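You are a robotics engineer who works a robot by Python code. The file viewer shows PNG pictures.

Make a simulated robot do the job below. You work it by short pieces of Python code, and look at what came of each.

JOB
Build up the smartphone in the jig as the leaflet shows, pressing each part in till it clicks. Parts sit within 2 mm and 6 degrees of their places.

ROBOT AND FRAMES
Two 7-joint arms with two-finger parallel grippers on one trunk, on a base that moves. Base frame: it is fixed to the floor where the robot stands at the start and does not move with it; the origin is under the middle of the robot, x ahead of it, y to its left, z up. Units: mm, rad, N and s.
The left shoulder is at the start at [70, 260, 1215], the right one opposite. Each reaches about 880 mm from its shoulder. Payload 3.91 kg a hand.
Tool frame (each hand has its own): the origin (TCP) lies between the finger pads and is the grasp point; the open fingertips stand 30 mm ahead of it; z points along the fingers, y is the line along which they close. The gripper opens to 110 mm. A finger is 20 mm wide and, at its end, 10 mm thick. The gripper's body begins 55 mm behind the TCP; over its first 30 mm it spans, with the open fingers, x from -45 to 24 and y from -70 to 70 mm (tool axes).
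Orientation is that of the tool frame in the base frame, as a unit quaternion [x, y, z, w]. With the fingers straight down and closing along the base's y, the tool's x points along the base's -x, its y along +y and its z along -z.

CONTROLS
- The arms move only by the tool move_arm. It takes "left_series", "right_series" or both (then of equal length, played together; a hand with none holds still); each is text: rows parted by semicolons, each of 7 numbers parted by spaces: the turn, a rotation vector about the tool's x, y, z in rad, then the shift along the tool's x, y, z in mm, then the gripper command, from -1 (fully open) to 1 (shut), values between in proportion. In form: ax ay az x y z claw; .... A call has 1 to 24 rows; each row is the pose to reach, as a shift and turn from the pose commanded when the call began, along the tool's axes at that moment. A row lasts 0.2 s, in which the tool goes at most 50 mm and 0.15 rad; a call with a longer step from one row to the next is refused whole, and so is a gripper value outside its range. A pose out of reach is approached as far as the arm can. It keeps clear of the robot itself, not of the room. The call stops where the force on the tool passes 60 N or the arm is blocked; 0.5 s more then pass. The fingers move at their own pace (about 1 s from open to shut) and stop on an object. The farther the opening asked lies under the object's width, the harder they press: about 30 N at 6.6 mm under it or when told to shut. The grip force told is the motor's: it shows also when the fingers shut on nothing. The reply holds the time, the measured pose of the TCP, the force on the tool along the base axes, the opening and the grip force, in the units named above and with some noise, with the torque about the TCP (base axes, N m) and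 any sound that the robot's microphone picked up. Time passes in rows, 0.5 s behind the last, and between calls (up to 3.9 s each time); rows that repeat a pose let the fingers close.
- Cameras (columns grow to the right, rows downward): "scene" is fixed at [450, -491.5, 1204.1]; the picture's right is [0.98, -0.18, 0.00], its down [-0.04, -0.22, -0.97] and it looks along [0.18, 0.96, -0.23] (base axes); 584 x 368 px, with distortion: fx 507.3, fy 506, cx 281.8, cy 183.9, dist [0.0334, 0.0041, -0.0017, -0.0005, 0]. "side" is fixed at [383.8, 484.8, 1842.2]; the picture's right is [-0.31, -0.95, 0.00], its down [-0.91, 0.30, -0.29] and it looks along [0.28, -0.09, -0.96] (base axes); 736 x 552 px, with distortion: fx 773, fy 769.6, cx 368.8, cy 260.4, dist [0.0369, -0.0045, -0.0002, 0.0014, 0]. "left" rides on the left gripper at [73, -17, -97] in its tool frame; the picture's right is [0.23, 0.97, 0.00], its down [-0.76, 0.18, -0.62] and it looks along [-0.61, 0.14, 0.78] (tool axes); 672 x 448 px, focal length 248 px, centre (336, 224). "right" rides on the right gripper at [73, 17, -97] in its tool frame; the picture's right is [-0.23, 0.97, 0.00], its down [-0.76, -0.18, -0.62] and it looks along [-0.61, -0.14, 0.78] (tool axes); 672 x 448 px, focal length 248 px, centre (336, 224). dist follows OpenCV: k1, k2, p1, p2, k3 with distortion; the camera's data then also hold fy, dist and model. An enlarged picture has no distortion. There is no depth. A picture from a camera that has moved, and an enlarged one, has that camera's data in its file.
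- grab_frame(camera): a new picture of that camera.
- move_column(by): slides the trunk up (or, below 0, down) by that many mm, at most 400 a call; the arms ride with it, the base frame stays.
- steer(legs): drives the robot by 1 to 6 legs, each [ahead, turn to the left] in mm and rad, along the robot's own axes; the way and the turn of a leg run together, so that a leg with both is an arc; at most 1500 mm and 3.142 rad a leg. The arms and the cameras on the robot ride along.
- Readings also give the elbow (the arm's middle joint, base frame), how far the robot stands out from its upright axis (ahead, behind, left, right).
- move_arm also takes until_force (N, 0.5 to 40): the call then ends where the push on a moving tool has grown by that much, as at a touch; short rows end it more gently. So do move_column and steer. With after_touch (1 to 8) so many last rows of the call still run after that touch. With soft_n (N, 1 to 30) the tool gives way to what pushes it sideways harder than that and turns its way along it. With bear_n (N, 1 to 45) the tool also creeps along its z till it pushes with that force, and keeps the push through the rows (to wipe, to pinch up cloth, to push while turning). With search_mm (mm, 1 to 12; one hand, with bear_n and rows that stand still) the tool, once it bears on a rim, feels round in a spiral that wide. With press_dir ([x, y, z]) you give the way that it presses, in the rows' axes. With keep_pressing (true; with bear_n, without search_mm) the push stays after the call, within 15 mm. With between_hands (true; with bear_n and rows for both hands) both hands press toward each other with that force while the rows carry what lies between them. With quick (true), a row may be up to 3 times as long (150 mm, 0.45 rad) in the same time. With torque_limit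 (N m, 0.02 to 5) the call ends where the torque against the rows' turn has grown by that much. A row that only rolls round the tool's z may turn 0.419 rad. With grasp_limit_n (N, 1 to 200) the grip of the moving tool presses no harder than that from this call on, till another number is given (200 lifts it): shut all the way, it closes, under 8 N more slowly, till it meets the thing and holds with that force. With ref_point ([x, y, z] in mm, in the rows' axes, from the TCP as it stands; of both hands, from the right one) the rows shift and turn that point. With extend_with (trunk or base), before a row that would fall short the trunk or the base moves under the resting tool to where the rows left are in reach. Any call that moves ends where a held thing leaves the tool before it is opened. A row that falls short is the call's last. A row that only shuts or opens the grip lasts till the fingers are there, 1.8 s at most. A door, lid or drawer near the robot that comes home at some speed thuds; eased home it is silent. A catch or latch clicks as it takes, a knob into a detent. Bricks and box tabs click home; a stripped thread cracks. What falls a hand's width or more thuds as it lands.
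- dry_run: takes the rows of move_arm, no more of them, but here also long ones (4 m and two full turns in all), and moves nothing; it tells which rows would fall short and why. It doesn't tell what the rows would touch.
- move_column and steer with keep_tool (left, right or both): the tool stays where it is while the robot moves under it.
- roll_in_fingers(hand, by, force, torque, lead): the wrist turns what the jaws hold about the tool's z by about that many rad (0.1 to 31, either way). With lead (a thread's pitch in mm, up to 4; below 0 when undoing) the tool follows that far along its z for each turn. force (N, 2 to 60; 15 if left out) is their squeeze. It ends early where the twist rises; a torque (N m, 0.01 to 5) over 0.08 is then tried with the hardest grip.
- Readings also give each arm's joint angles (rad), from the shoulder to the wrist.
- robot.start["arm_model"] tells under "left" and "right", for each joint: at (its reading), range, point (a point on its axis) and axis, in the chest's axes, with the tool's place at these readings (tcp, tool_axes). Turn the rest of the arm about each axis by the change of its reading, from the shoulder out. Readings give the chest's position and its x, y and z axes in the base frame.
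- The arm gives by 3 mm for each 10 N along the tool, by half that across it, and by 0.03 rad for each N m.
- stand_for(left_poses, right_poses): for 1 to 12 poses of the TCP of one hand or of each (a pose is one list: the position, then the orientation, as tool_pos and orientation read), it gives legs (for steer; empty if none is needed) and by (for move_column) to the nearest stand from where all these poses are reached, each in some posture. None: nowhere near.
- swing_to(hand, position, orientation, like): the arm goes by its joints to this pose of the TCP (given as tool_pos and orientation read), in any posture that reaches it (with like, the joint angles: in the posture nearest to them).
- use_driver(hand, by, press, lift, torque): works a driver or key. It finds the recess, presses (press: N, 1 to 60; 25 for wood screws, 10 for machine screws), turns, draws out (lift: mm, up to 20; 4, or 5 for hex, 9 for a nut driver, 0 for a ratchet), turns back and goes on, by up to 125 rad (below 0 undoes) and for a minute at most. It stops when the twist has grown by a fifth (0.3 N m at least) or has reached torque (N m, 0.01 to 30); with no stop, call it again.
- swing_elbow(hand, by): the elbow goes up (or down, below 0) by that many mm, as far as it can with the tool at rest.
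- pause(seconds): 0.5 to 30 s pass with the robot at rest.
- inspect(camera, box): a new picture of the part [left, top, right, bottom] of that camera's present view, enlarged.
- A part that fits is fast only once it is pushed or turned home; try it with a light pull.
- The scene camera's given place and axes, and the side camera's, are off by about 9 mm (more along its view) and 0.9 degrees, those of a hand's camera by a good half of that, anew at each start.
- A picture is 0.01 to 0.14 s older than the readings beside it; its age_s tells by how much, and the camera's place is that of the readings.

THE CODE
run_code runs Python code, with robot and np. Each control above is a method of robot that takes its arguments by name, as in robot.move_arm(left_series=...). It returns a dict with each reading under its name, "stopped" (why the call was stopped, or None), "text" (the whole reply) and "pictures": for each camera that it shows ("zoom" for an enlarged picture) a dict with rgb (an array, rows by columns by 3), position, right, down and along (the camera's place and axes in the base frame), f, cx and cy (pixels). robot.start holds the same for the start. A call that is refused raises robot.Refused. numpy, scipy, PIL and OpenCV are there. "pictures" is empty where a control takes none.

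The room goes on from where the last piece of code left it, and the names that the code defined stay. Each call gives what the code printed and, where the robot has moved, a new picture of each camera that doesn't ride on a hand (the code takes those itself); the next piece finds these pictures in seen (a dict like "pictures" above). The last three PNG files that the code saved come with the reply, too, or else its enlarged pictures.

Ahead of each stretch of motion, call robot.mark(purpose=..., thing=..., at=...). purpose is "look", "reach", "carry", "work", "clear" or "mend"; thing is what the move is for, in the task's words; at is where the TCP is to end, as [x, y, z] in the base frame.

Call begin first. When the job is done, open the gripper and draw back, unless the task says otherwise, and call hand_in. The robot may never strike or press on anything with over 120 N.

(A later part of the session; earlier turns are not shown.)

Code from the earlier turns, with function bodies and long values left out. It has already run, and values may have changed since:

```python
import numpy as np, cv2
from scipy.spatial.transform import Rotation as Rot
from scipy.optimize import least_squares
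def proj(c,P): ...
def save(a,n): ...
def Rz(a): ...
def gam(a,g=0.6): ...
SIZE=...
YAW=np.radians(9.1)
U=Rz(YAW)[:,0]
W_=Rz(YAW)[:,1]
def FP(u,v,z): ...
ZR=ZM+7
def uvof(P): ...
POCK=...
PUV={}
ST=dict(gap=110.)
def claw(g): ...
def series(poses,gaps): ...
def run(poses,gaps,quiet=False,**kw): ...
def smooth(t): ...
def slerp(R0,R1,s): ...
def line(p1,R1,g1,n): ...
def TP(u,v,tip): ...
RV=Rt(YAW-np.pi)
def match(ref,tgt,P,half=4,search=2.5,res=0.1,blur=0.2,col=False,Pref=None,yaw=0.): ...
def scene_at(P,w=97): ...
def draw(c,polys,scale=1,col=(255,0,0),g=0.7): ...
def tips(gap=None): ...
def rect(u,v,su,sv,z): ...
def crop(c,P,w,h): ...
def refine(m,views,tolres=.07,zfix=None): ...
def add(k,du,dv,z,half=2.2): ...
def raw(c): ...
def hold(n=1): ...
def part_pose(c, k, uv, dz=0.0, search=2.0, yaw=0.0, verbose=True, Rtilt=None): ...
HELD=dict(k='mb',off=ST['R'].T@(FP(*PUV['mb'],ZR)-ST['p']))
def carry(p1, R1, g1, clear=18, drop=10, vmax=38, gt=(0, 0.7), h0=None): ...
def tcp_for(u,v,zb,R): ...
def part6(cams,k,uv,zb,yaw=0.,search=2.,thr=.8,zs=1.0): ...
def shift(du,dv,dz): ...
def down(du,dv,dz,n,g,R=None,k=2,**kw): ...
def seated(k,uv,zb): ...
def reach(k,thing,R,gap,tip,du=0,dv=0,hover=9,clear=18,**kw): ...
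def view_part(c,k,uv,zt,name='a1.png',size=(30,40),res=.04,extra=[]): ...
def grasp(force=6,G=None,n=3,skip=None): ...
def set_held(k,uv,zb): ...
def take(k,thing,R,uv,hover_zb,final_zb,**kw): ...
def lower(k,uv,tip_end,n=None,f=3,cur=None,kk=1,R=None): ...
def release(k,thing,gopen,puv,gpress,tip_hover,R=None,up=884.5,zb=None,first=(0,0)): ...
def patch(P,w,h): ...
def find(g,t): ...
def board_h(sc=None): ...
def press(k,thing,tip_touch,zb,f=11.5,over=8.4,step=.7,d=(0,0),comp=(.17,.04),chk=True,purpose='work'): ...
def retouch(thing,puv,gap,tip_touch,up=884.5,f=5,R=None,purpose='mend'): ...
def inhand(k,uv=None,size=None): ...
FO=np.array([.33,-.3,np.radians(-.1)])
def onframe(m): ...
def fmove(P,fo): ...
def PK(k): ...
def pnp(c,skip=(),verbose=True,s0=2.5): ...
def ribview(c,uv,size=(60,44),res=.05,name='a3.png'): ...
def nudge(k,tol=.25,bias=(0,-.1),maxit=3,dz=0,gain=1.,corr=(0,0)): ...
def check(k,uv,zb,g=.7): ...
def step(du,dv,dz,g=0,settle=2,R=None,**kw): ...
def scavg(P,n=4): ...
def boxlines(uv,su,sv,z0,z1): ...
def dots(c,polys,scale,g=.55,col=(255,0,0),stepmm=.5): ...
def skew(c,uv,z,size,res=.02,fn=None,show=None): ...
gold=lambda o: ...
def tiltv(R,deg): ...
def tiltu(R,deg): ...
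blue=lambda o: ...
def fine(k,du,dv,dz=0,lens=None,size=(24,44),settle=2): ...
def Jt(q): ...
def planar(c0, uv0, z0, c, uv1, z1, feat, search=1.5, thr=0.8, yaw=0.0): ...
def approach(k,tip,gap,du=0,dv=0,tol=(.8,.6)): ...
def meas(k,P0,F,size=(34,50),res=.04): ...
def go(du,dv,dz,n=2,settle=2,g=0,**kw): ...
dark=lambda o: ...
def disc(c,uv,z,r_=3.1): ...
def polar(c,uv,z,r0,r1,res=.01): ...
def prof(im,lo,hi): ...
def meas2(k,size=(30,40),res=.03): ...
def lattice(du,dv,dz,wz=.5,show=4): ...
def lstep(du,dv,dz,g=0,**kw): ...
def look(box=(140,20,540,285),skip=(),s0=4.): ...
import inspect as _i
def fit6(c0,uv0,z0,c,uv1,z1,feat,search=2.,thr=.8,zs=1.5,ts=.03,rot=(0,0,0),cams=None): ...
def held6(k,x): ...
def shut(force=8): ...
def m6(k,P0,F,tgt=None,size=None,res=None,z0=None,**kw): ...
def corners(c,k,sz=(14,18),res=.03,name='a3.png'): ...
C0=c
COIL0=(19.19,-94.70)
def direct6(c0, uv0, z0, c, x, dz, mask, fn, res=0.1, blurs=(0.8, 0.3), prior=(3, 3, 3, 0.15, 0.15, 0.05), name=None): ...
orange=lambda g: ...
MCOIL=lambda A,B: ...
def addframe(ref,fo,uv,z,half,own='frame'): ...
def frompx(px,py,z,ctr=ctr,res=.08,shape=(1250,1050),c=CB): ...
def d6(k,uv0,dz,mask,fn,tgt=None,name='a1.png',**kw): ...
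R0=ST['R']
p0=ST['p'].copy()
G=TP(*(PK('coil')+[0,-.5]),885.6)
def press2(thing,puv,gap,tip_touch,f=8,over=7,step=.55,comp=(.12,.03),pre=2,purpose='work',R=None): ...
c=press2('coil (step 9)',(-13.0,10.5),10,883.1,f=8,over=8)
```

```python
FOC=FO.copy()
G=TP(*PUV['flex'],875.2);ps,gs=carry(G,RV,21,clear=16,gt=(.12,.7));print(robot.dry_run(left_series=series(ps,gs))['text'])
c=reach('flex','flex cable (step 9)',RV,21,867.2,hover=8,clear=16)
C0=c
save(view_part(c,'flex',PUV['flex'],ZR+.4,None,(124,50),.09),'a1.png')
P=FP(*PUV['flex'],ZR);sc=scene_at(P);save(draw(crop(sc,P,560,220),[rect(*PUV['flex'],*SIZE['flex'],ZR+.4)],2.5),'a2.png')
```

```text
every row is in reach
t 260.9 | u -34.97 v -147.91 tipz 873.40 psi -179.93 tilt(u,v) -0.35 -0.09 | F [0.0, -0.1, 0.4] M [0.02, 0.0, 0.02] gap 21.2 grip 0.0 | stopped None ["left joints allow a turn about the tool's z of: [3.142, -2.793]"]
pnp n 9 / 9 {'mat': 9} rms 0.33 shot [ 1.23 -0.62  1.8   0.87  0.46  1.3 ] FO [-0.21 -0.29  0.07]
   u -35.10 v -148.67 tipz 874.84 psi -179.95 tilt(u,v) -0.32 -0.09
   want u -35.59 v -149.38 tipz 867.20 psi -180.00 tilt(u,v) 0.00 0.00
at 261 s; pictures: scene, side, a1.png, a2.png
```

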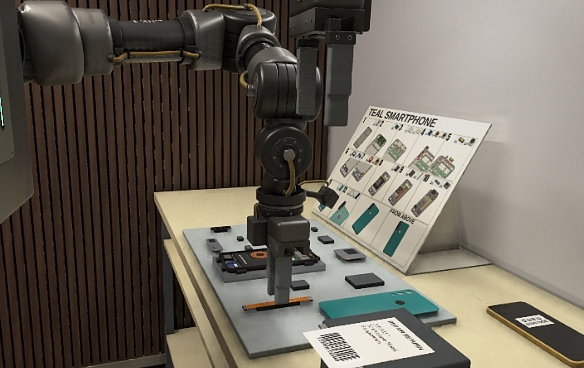

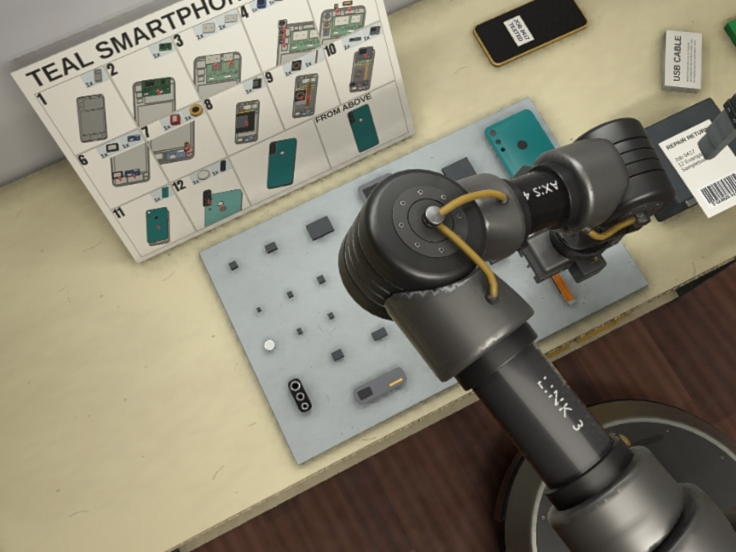

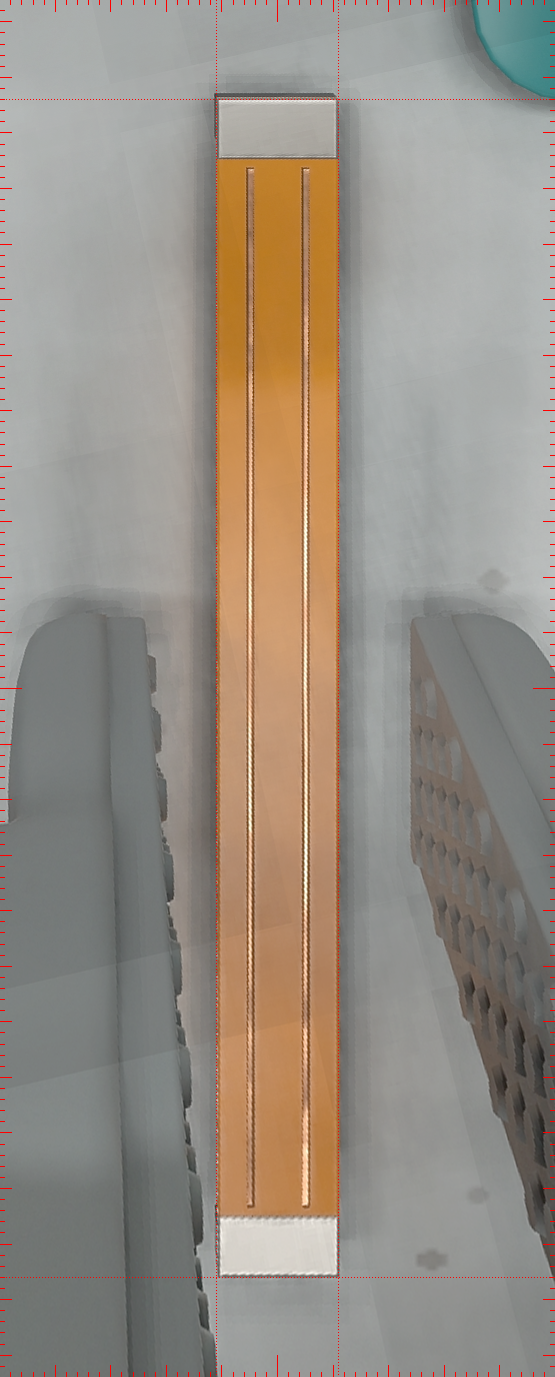

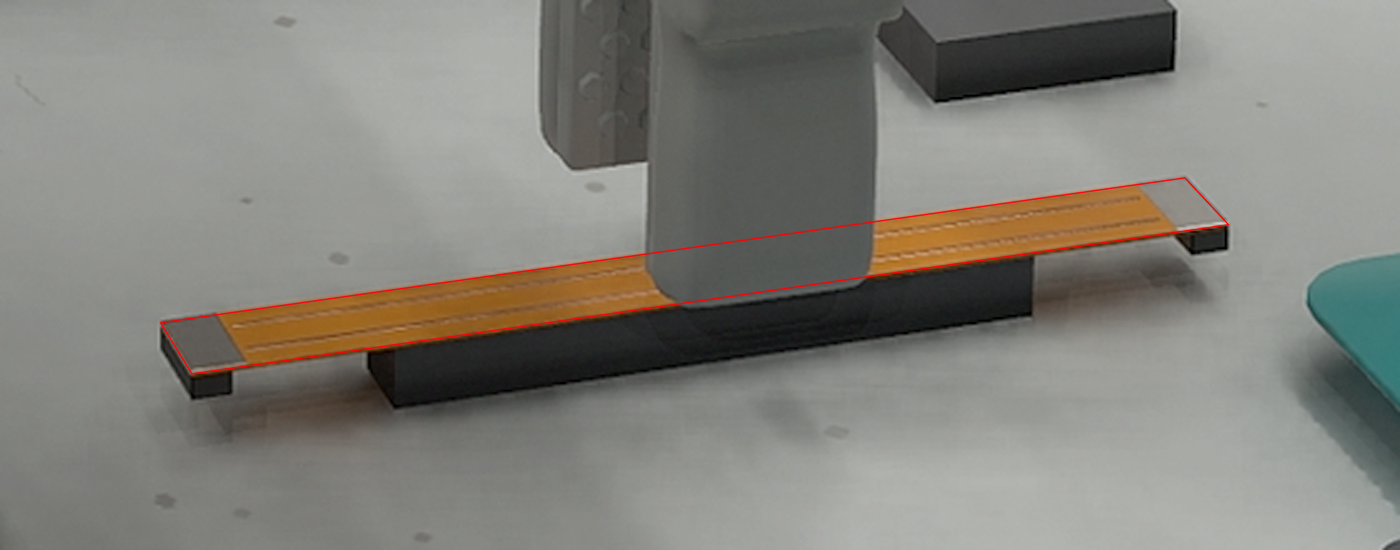

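```python
FLEX0=(-35.5,-149.43)
MFLEX=lambda A,B:(np.abs(A)>14)&(np.abs(A)<52.3)&(np.abs(B)<4.6)
c=approach('flex',867.15,16,du=.1,dv=-.05,tol=(.4,.4))
HELD.clear();HELD['k']='flex'
FFLEX=[(47.3,0,.4,3.),(-47.3,0,.4,3.),(47,2.4,.4,1.5),(47,-2.4,.4,1.5),(-47,2.4,.4,1.5),(-47,-2.4,.4,1.5)]
x=fit6(C0,FLEX0,ZR,c,FLEX0,ZR,FFLEX);print('off',ST['R'].T@(x[:3]-ST['p']))
save(view_part(c,'flex',FLEX0,ZR+.4,None,(124,50),.11),'a1.png')
```

```text
t 261.8 | u -36.08 v -149.76 tipz 864.80 psi -179.93 tilt(u,v) -0.35 -0.09 | F [-0.3, -0.3, 0.3] M [0.0, 0.0, 0.03] gap 16.7 grip 0.1 | stopped None ["left joints allow a turn about the tool's z of: [3.142, -2.793]"]
pnp n 8 / 8 {'mat': 8} rms 0.65 shot [ 0.17  0.43 -0.35  0.32  0.33  2.21] FO [-0.21 -0.29  0.07]
   u -34.88 v -149.60 tipz 866.78 psi -179.92 tilt(u,v) -0.20 -0.06
   want [ -35.49 -149.43] 867.15
fit6 n 4 / 6 uv [ -35.49 -149.45] zb 867.48 rot u,v,z [-0.02 -0.06 -0.03] rms px 0.06 sd [0.24 0.13 0.68 1.32 0.51 0.07]
off [-0.5  -0.18 29.3 ]
at 262 s; pictures: scene, side, a1.png
```

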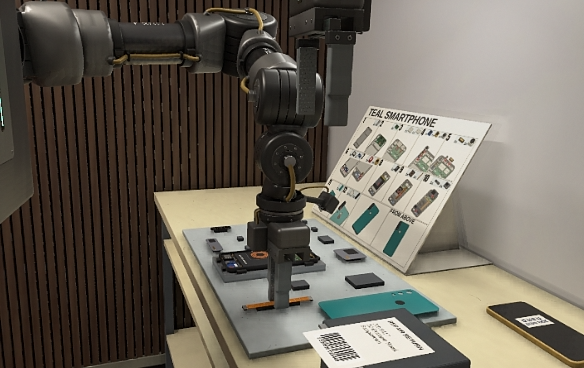

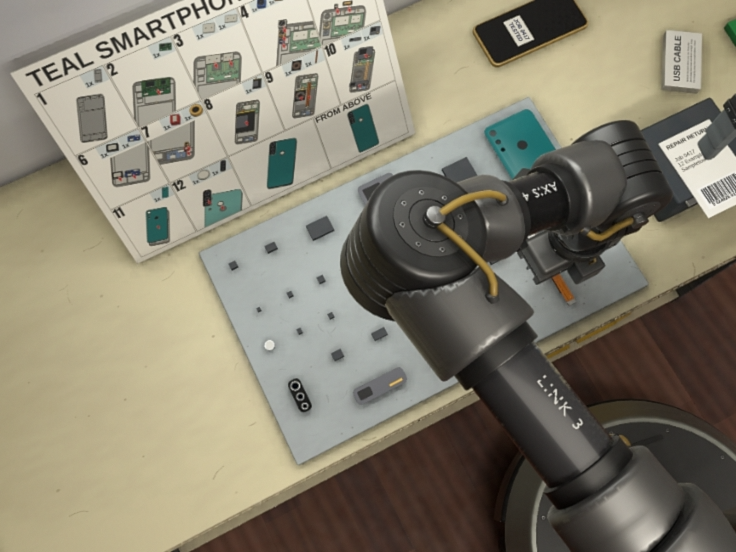

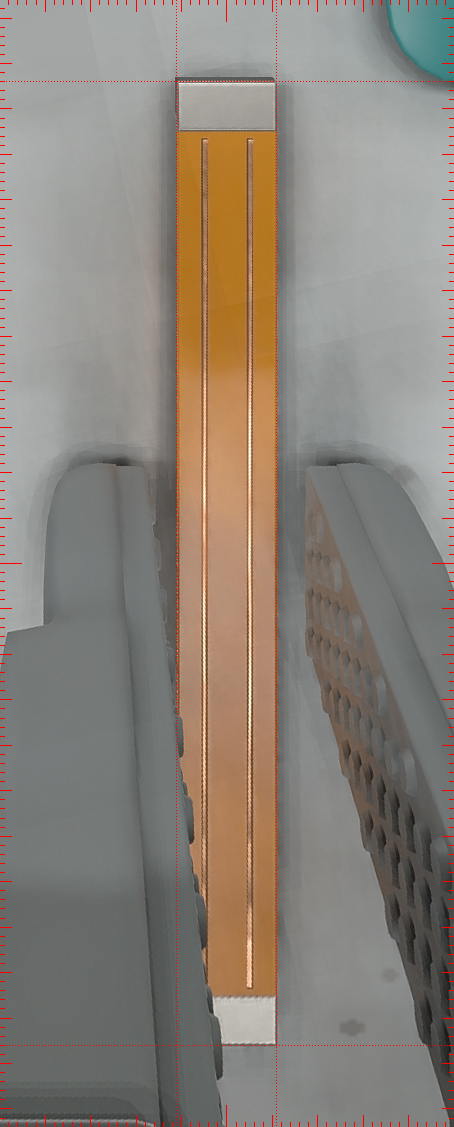

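```python
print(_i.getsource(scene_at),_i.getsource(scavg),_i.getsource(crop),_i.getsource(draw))
CF=c
SF=[scavg(FP(FLEX0[0]+s*50,FLEX0[1],ZR)) for s in(1,-1)]
c=shut(5)
save(view_part(c,'flex',FLEX0,ZR+.4,None,(124,50),.11),'a1.png')
P=FP(*FLEX0,ZR);sc=scene_at(P);save(draw(crop(sc,P,560,220),[rect(*FLEX0,*SIZE['flex'],ZR+.4)],2.5),'a2.png')
```

```text
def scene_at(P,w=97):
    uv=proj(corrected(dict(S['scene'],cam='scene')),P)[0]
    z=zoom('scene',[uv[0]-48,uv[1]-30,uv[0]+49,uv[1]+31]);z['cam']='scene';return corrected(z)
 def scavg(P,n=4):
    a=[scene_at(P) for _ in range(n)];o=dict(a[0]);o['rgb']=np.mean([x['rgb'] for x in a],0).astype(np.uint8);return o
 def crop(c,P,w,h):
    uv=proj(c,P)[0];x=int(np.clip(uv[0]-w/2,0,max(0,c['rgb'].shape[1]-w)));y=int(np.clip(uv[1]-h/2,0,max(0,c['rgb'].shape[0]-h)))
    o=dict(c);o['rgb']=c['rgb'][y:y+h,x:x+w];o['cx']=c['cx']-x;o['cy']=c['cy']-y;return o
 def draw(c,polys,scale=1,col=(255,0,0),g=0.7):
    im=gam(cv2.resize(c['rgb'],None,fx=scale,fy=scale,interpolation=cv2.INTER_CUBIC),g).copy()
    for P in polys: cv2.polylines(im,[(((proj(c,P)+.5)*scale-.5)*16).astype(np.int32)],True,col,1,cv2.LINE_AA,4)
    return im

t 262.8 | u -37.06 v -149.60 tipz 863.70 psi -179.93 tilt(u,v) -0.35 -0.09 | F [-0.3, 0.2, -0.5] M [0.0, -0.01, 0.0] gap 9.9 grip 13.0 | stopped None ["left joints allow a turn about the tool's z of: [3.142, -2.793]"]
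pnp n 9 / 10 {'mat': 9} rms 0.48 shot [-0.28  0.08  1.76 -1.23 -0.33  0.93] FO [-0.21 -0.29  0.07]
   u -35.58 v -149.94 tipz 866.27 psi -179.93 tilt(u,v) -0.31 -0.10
at 263 s; pictures: scene, side, a1.png, a2.png
```

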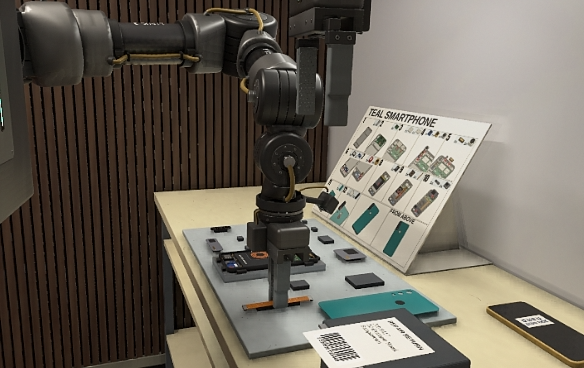

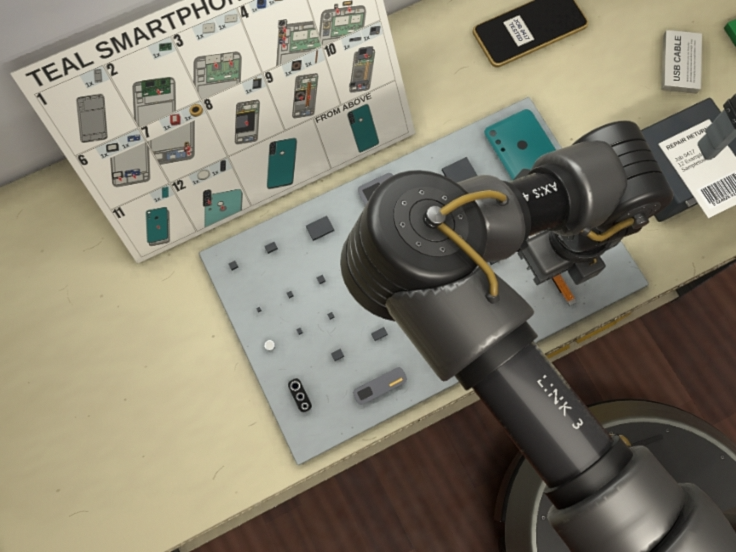

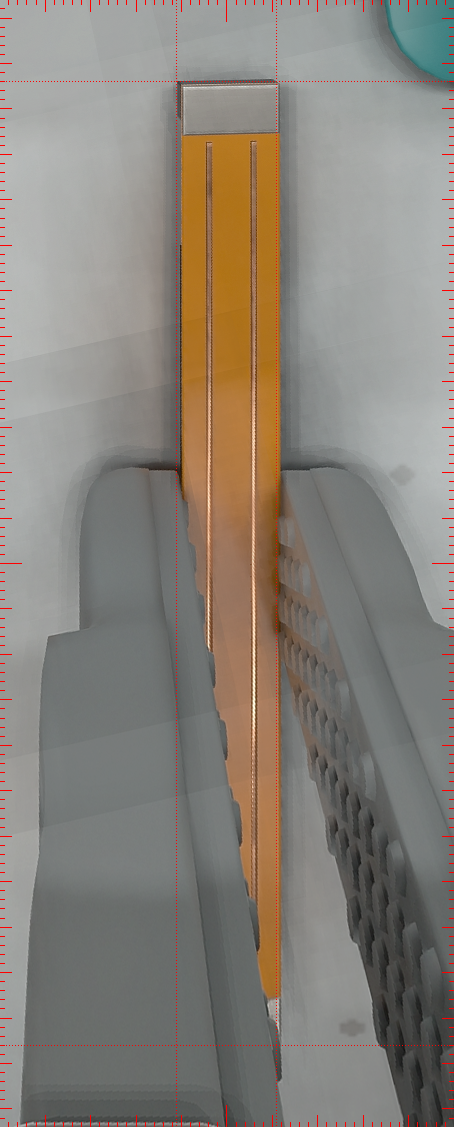

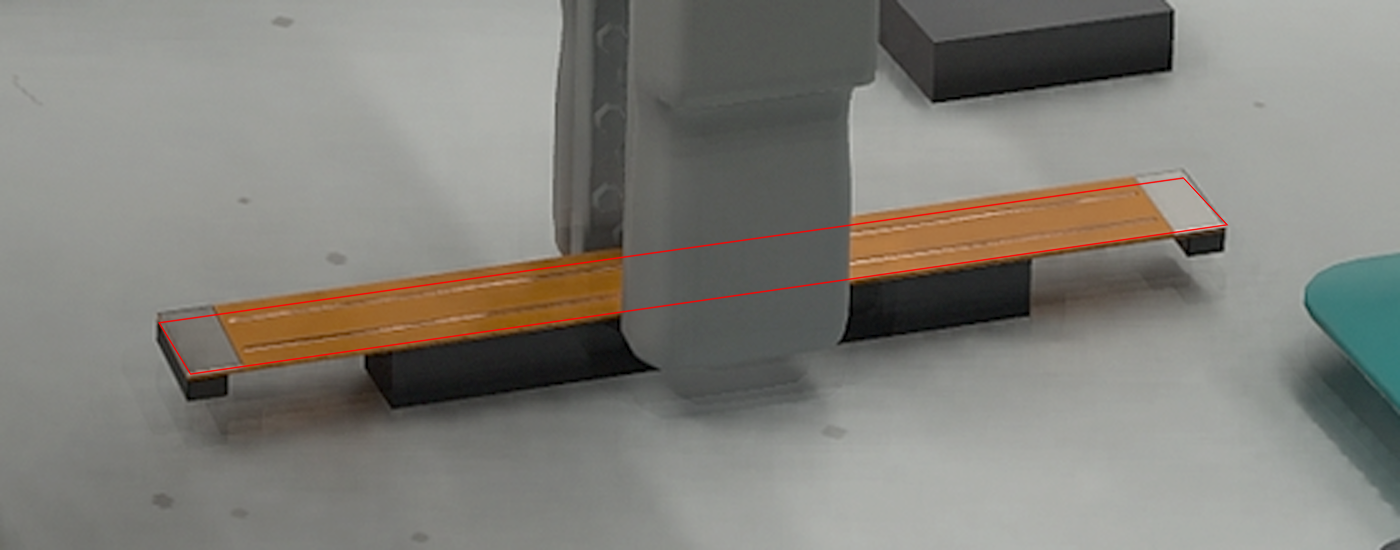

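```python
def multi6(pairs,uv0,z0,x,dz,fn,S,res=.12,blurs=(.7,.35),prior=(3,3,3,.2,.1,.05),name=None):
    a=np.arange(-S[0]/2,S[0]/2,res)[::-1];b=np.arange(-S[1]/2,S[1]/2,res)[::-1];A,B=np.meshgrid(a,b,indexing='ij')
    L=A.reshape(-1,1)*U+B.reshape(-1,1)*W_+[0,0,dz];x0=np.array(x,float);x=x0.copy()
    def samp(c,img,P,it=cv2.INTER_LINEAR):
        q=proj(c,P).astype(np.float32).reshape(*A.shape,2);return cv2.remap(img,q[...,0],q[...,1],it)
    I=[(fn(c0['rgb'].astype(np.float32)),fn(c['rgb'].astype(np.float32)),mk(A,B)) for c0,c,mk in pairs]
    def nrm(g,bl,m):
        g=cv2.GaussianBlur(g,(0,0),bl/res);g=g-cv2.GaussianBlur(g,(0,0),max(1.2,2.5*bl)/res);g=g[m][::2];return (g-g.mean())/g.std()/np.sqrt(len(g))
    for bl in blurs:
        T=[nrm(samp(p[0],i[0],FP(*uv0,z0)+L),bl,i[2]) for p,i in zip(pairs,I)]
        def parts(x):
            P=x[:3]+L@Rot.from_rotvec(x[3:]).as_matrix().T
            return [(nrm(samp(p[1],i[1],P),bl,i[2])-t)*60 for p,i,t in zip(pairs,I,T)]
        def f(x): return np.r_[np.concatenate(parts(x)),(x-x0)/prior]
        st=np.array([.05,.05,.08,.006,.002,.002])
        sol=least_squares(f,x,jac=lambda x:np.stack([(f(x+d)-f(x-d))/(2*d.sum()) for d in np.diag(st)],1),x_scale=st,max_nfev=10);x=sol.x
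    print('multi6 uv',uvof(x[:3]),'zb %.2f'%x[2],'rot u,v,z',np.degrees(Rz(-YAW)@x[3:]),'resid',[round(np.linalg.norm(p)/60,2) for p in parts(x)])
    if name:
        P=x[:3]+L@Rot.from_rotvec(x[3:]).as_matrix().T
        save(gam(np.hstack([np.hstack([samp(p[0],p[0]['rgb'],FP(*uv0,z0)+L),samp(p[1],p[1]['rgb'],P)]) for p in pairs]),.7),name)
    return x
ors=lambda g:np.clip((g[...,0]-g[...,2])/(g.sum(2)+60)/.12,0,1)
def flexfit(c,x):
    Rm=Rot.from_rotvec(x[3:]).as_matrix();s=[scavg(x[:3]+Rm@(sg*50*U),3) for sg in(1,-1)]
    return multi6([(CF,c,lambda A,B:(A>16)&(A<50)),(CF,c,lambda A,B:(A>-30)&(A<-16)&(B<-3.5)),(SF[0],s[0],lambda A,B:(A>25)&(A<50)),(SF[1],s[1],lambda A,B:(A<-25)&(A>-50))],FLEX0,ZR,x,.4,ors,(112,16),name='a1.png')
x=flexfit(c,np.r_[FP(-35.75,-149.8,868.0),np.radians(6)*U]);held6('flex',x)
```

```text
multi6 uv [ -35.74 -149.8 ] zb 867.89 rot u,v,z [5.15 0.01 0.04] resid [np.float64(0.06), np.float64(0.16), np.float64(0.14), np.float64(0.13)]
held off [-0.01 -0.2  28.38]
at 263 s; pictures: a1.png
```

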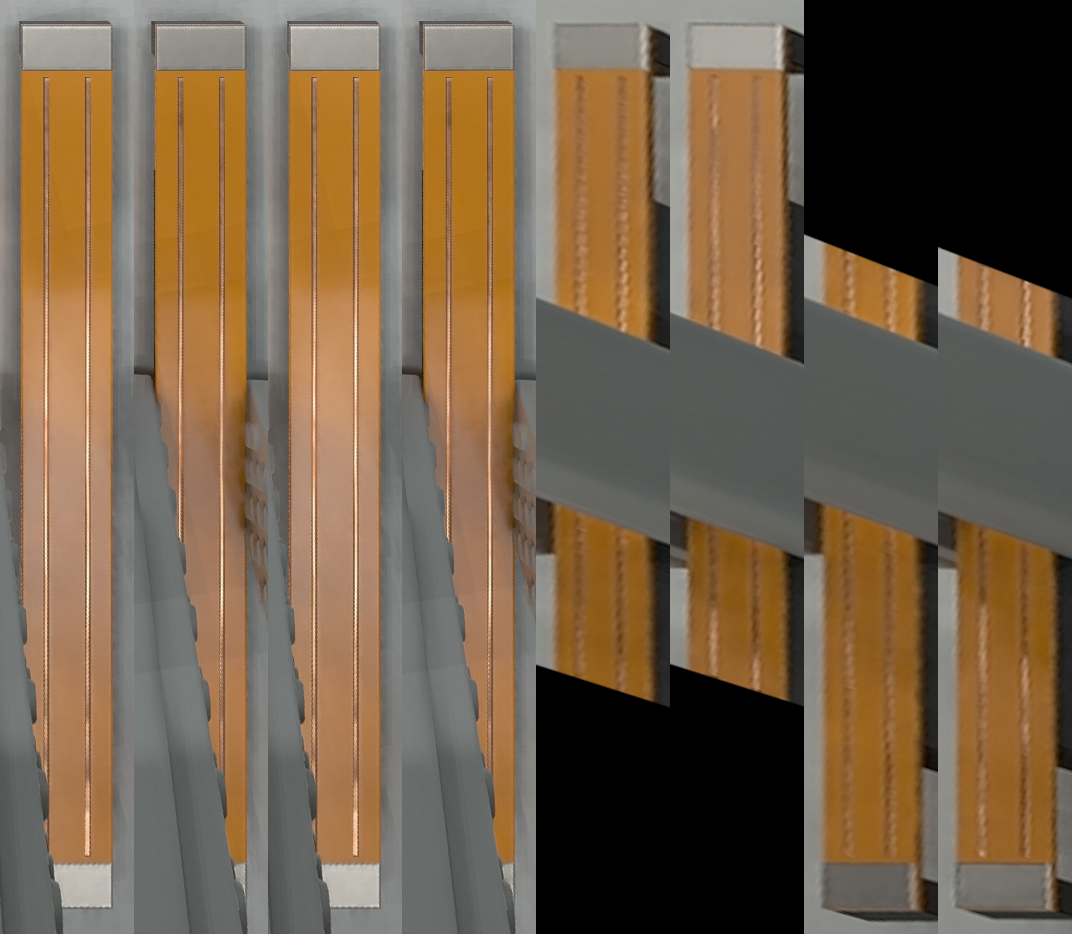

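```python
POCK['flex']=(-12.85,-16.3);FO[:]=FOC
RF=Rot.from_rotvec(np.radians(-4)*U).as_matrix()@RV
G=tcp_for(*PK('flex'),886.0,RF)
robot.mark(purpose='carry',thing='flex cable (step 9)',at=[float(x) for x in tcp_for(*PK('flex'),884.6,RF)])
ps,gs=carry(G,RF,0,clear=18,drop=8,vmax=30);r=run(ps+[ps[-1]],gs+[0])
def mflex():
    c=look();x=flexfit(c,np.r_[ST['p']+ST['R']@HELD['off'],Rot.from_matrix(ST['R']@HELD['Rp']).as_rotvec()]);ST['x']=x
    print('   by offset',uvof(ST['p']+ST['R']@HELD['off']),'target',PK('flex'),'to go',PK('flex')-uvof(x[:3]),'off now',ST['R'].T@(x[:3]-ST['p']));return c
c=mflex()
save(ribview(c,PK((-10,-8)),(130,60),.1,None),'a3.png')
```

```text
t 265.7 | u -11.51 v -13.43 tipz 884.60 psi -180.25 tilt(u,v) 0.27 -3.70 | F [-1.0, -0.8, 0.3] M [0.02, 0.0, 0.02] gap 9.9 grip 13.3 | stopped None ["left joints allow a turn about the tool's z of: [2.793, -3.142]"]
pnp n 18 / 19 {'mat': 6, 'bc': 2, 'shB_in': 2, 'shS_in': 2, 'top_in': 6} rms 0.60 shot [ 0.05 -0.19 -1.15 -1.03  0.45  2.18] FO [-0.2  -0.24  0.08]
   u -12.67 v -14.09 tipz 885.59 psi -180.05 tilt(u,v) 0.48 -3.75
multi6 uv [-12.61 -15.83] zb 887.23 rot u,v,z [ 4.78 -0.71  0.07] resid [np.float64(0.57), np.float64(0.08), np.float64(0.7), np.float64(0.36)]
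   by offset [-12.44 -15.76] target [-13.03 -16.56] to go [-0.42 -0.73] off now [-0.17 -0.13 28.41]
at 266 s; pictures: scene, side, a1.png, a3.png
```

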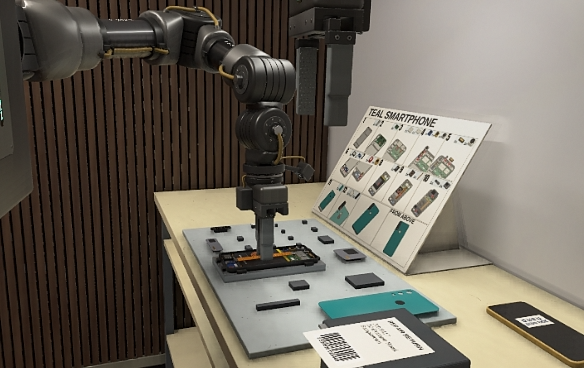

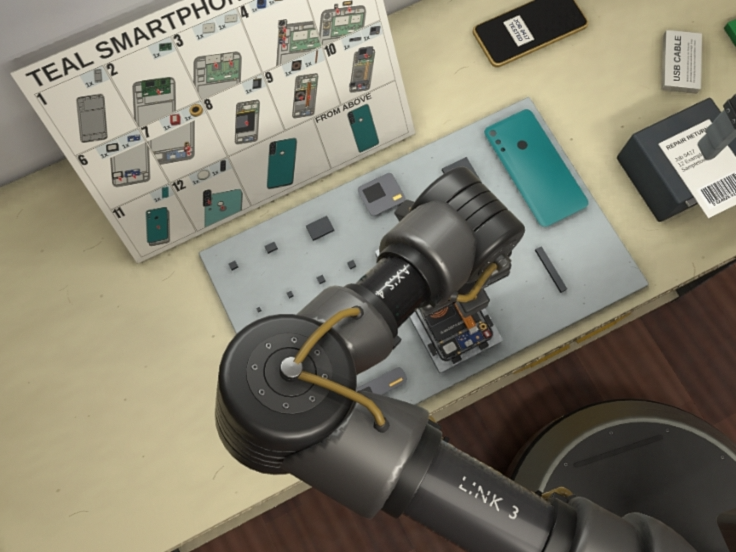

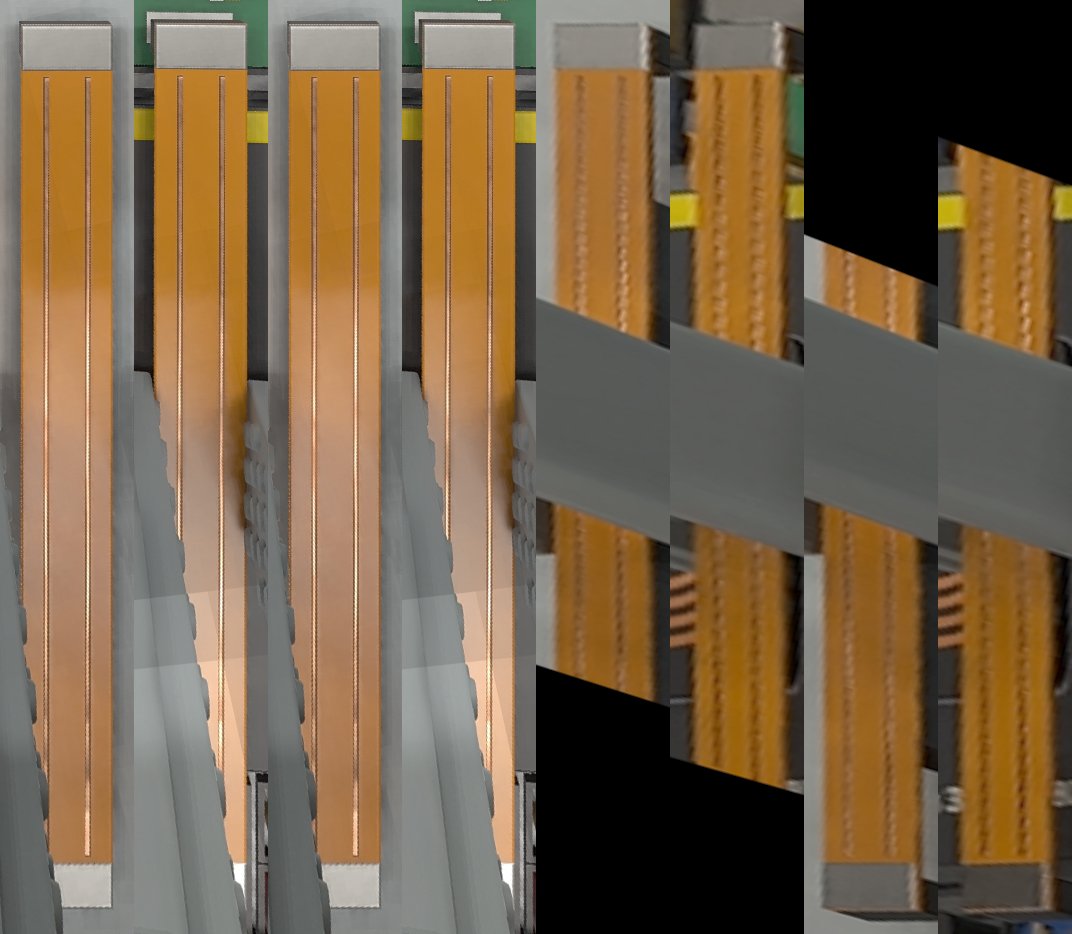

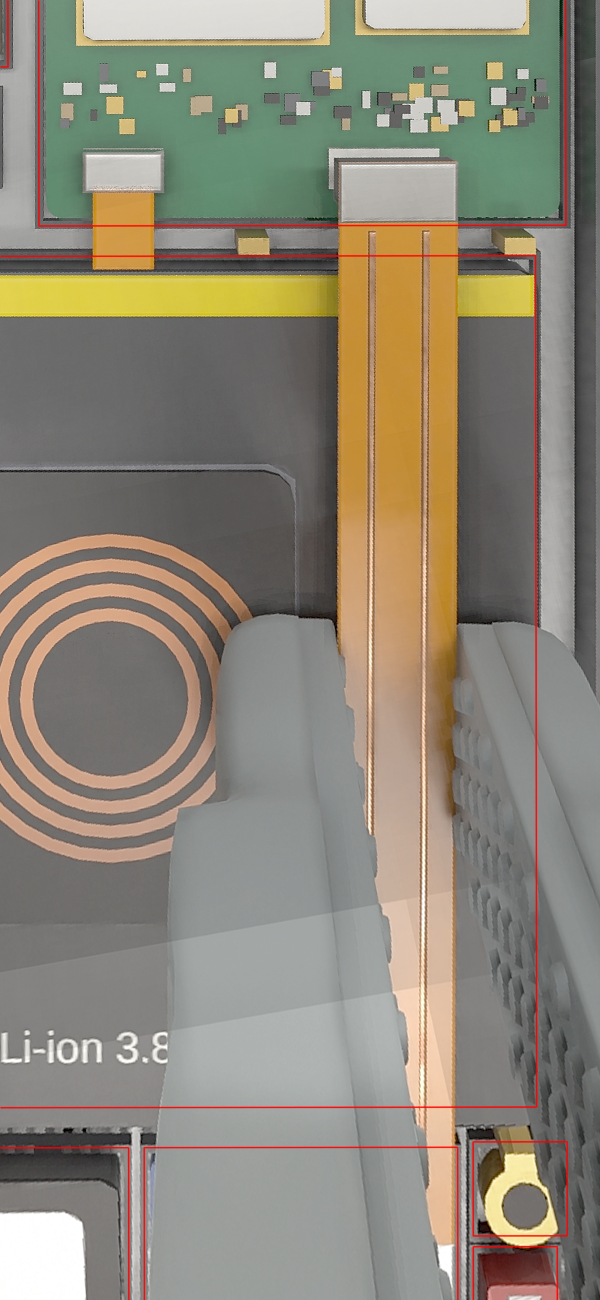

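```python
ors=lambda g:np.clip(((g[...,0]-g[...,1])/(g.sum(2)+60)-.025)/.035,0,1)
def flexfit(c,x):
    Rm=Rot.from_rotvec(x[3:]).as_matrix();s=[scavg(x[:3]+Rm@(sg*50*U),4) for sg in(1,-1)];ST['s2']=s
    return multi6([(CF,c,lambda A,B:(A>16)&(A<50)),(CF,c,lambda A,B:(A>-30)&(A<-16)&(B<-3.5)),(SF[0],s[0],lambda A,B:(A>21)&(A<34)|((A>44)&(A<50)&(np.abs(B)<4))),(SF[1],s[1],lambda A,B:(A<-27)&(A>-50))],FLEX0,ZR,x,.4,ors,(112,16),name='a1.png')
c=mflex()
x=ST['x'];Rm=Rot.from_rotvec(x[3:]).as_matrix()
def outline(x,su,sv,dz): 
    Rm=Rot.from_rotvec(x[3:]).as_matrix();return np.array([x[:3]+Rm@(a*su/2*U+b*sv/2*W_+[0,0,dz]) for a,b in((1,1),(1,-1),(-1,-1),(-1,1))])
save(np.hstack([draw(crop(s,x[:3]+Rm@(sg*45*U),160,120),[outline(x,106,11,.4)],4) for s,sg in zip(ST['s2'][::-1],(-1,1))]),'a2.png')
```

```text
pnp n 18 / 19 {'mat': 6, 'bc': 2, 'shB_in': 2, 'shS_in': 2, 'top_in': 6} rms 0.58 shot [-0.03 -0.18 -1.1  -1.03  0.48  2.18] FO [-0.2  -0.23  0.08]
   u -12.67 v -14.08 tipz 885.59 psi -180.04 tilt(u,v) 0.48 -3.76
multi6 uv [-12.6  -15.82] zb 887.21 rot u,v,z [ 4.83 -0.72  0.04] resid [np.float64(0.54), np.float64(0.04), np.float64(0.65), np.float64(0.43)]
   by offset [-12.44 -15.74] target [-13.03 -16.54] to go [-0.43 -0.72] off now [-0.17 -0.12 28.44]
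at 266 s; pictures: a1.png, a2.png
```

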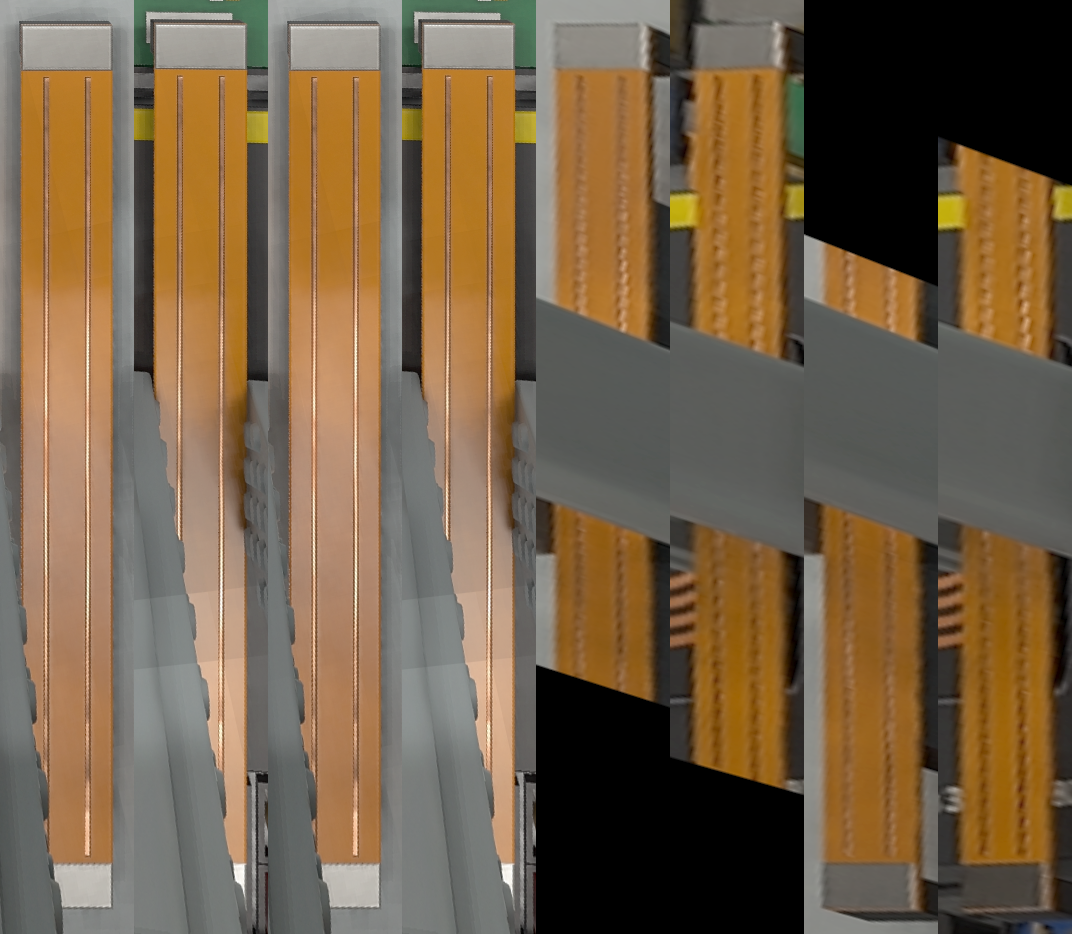

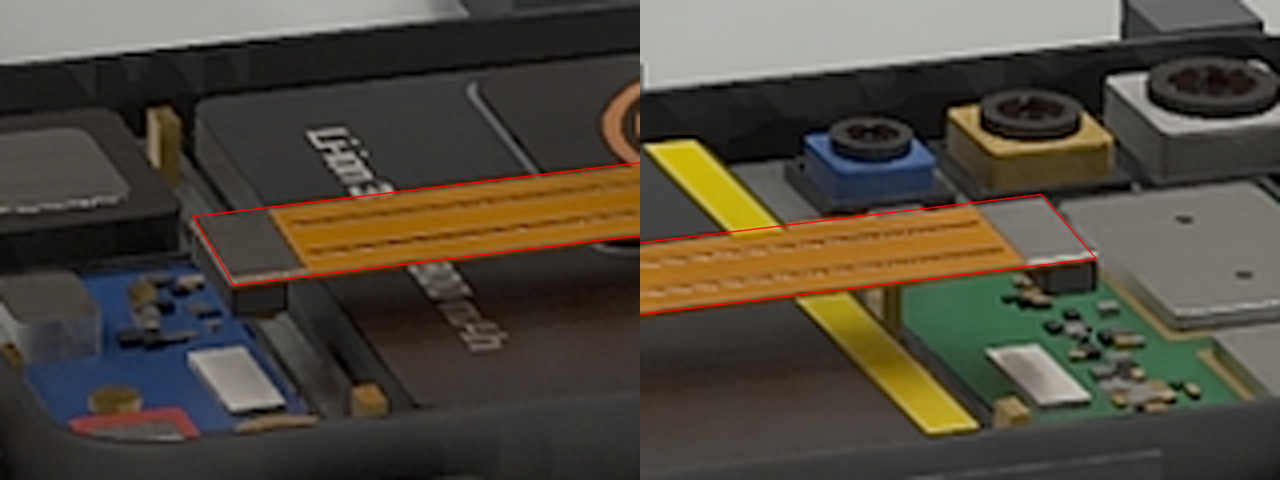

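```python
held6('flex',ST['x'])
R2=Rot.from_rotvec(np.radians(-3.4)*U+np.radians(.55)*W_).as_matrix()@ST['R']
t=PK('flex')+[.05,.25];G=tcp_for(*t,885.6,R2)
ps,gs=line(G,R2,0,3);r=run(ps+[ps[-1]]*2,[0]*5)
def endsview():
    x=ST['x'];Rm=Rot.from_rotvec(x[3:]).as_matrix()
    save(np.hstack([draw(crop(s,x[:3]+Rm@(sg*45*U),160,120),[outline(x,106,11,.4)],4) for s,sg in zip(ST['s2'][::-1],(-1,1))]),'a2.png')
c=mflex();endsview()
```

```text
held off [-0.17 -0.12 28.44]
t 266.9 | u -11.84 v -12.97 tipz 882.70 psi -180.15 tilt(u,v) -0.25 -7.32 | F [0.6, 0.7, 0.0] M [0.01, 0.0, 0.01] gap 9.9 grip 12.7 | stopped None ["left joints allow a turn about the tool's z of: [2.618, -3.316]"]
pnp n 19 / 19 {'mat': 7, 'bc': 1, 'jig': 1, 'shB_in': 2, 'shS_in': 2, 'top_in': 6} rms 0.70 shot [0.91 0.12 0.85 0.33 1.14 1.84] FO [-0.29 -0.24  0.09]
   u -12.54 v -13.67 tipz 883.70 psi -180.01 tilt(u,v) -0.26 -7.23
multi6 uv [-12.71 -17.16] zb 885.46 rot u,v,z [2.07 0.08 0.07] resid [np.float64(0.56), np.float64(0.06), np.float64(0.61), np.float64(0.47)]
   by offset [-12.84 -17.15] target [-13.11 -16.56] to go [-0.4  0.6] off now [-0.04 -0.11 28.45]
at 267 s; pictures: scene, side, a1.png, a2.png
```

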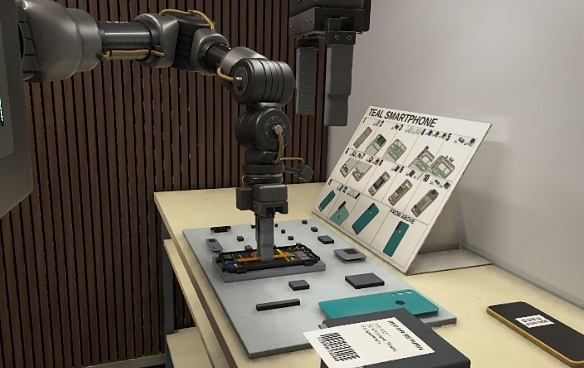

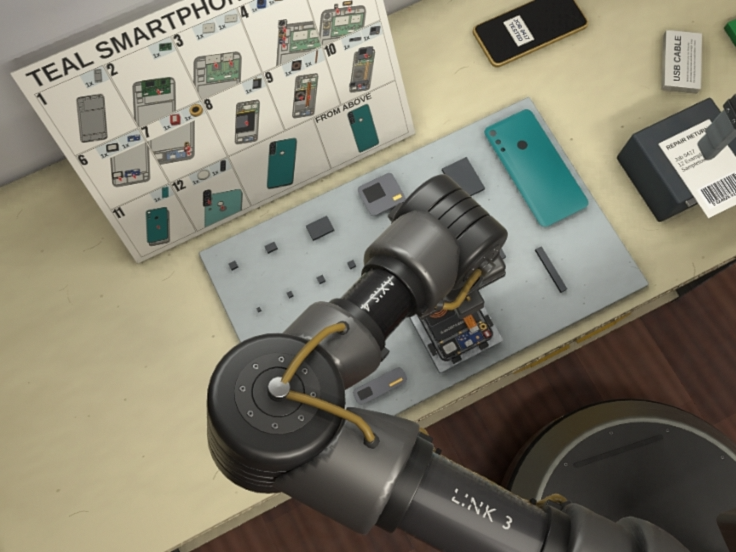

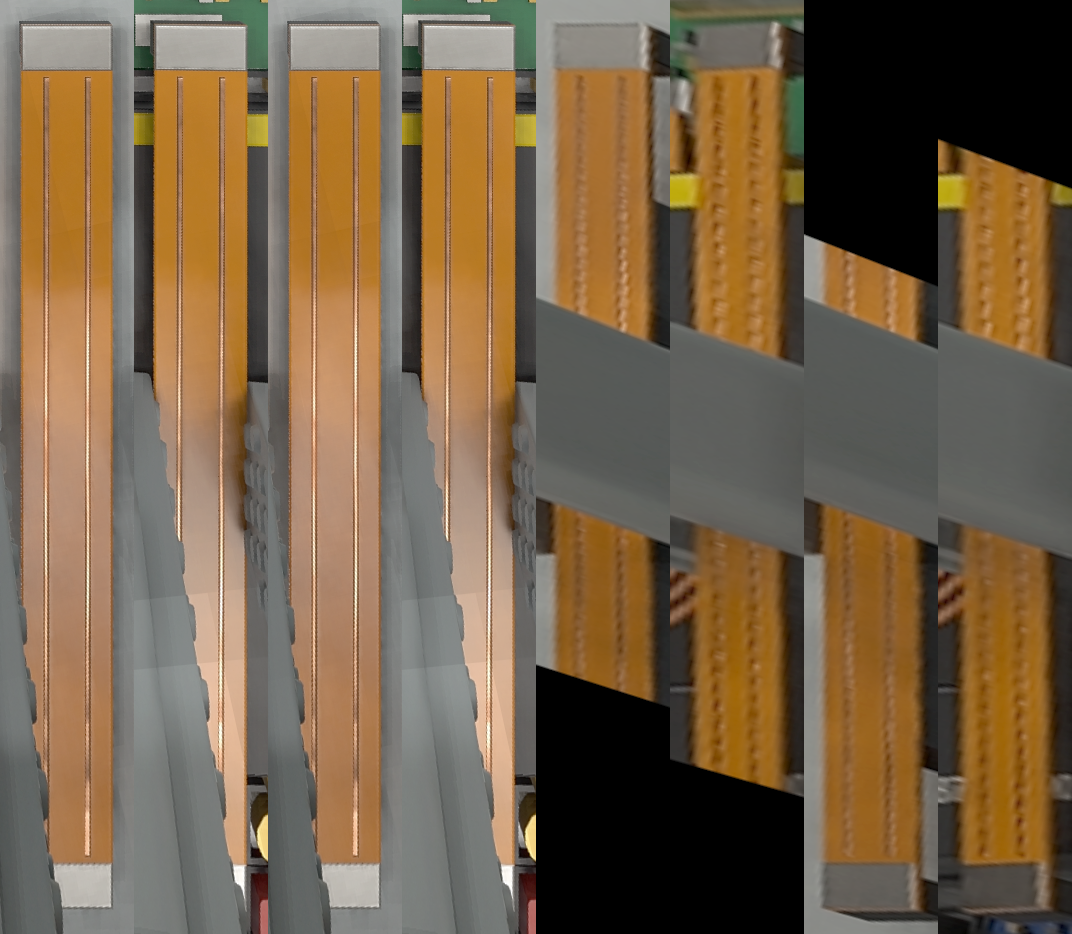

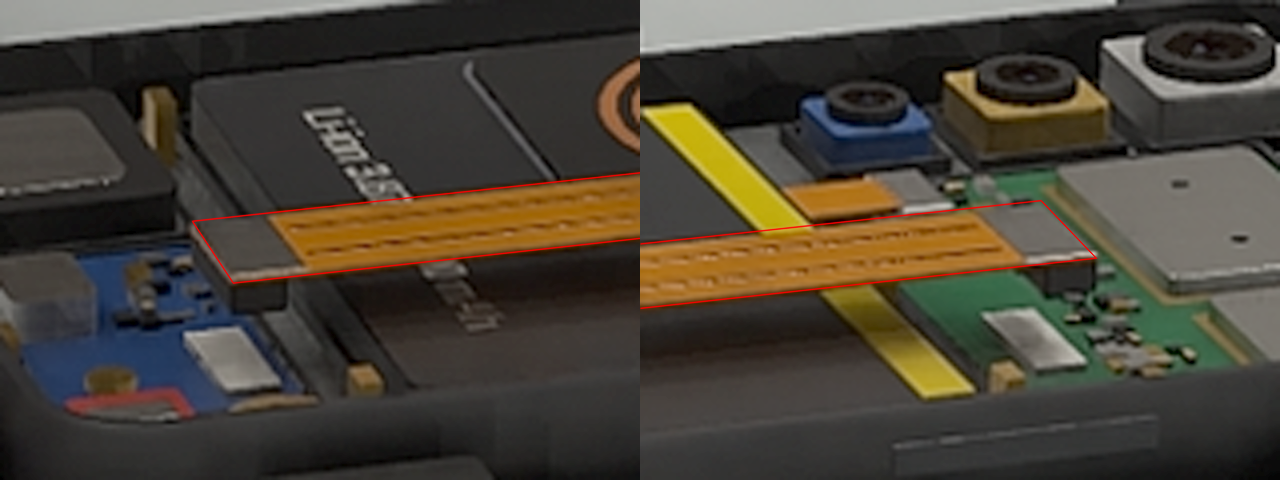

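```python
go(-.4,.3,-.3,n=1);c=mflex();endsview()
```

```text
t 267.6 | u -14.05 v -13.53 tipz 881.30 psi -180.15 tilt(u,v) -0.25 -7.32 | F [-1.0, 0.3, 0.6] M [-0.01, 0.01, 0.03] gap 9.9 grip 13.7 | stopped None ["left joints allow a turn about the tool's z of: [2.618, -3.316]"]
   mean F [-0.41, -0.28, -0.14]
pnp n 19 / 20 {'mat': 7, 'jig': 1, 'shB_in': 2, 'shS_in': 2, 'frame': 1, 'top_in': 6} rms 0.67 shot [-0.81  0.34 -0.   -0.1  -0.09  1.15] FO [-0.33 -0.25  0.1 ]
   u -13.26 v -13.33 tipz 883.51 psi -180.01 tilt(u,v) -0.28 -7.19
multi6 uv [-13.42 -16.82] zb 885.22 rot u,v,z [2.2  0.09 0.08] resid [np.float64(0.55), np.float64(0.07), np.float64(0.54), np.float64(0.44)]
   by offset [-13.56 -16.79] target [-13.16 -16.57] to go [0.26 0.25] off now [-0.03 -0.09 28.5 ]
at 268 s; pictures: scene, side, a1.png, a2.png
```

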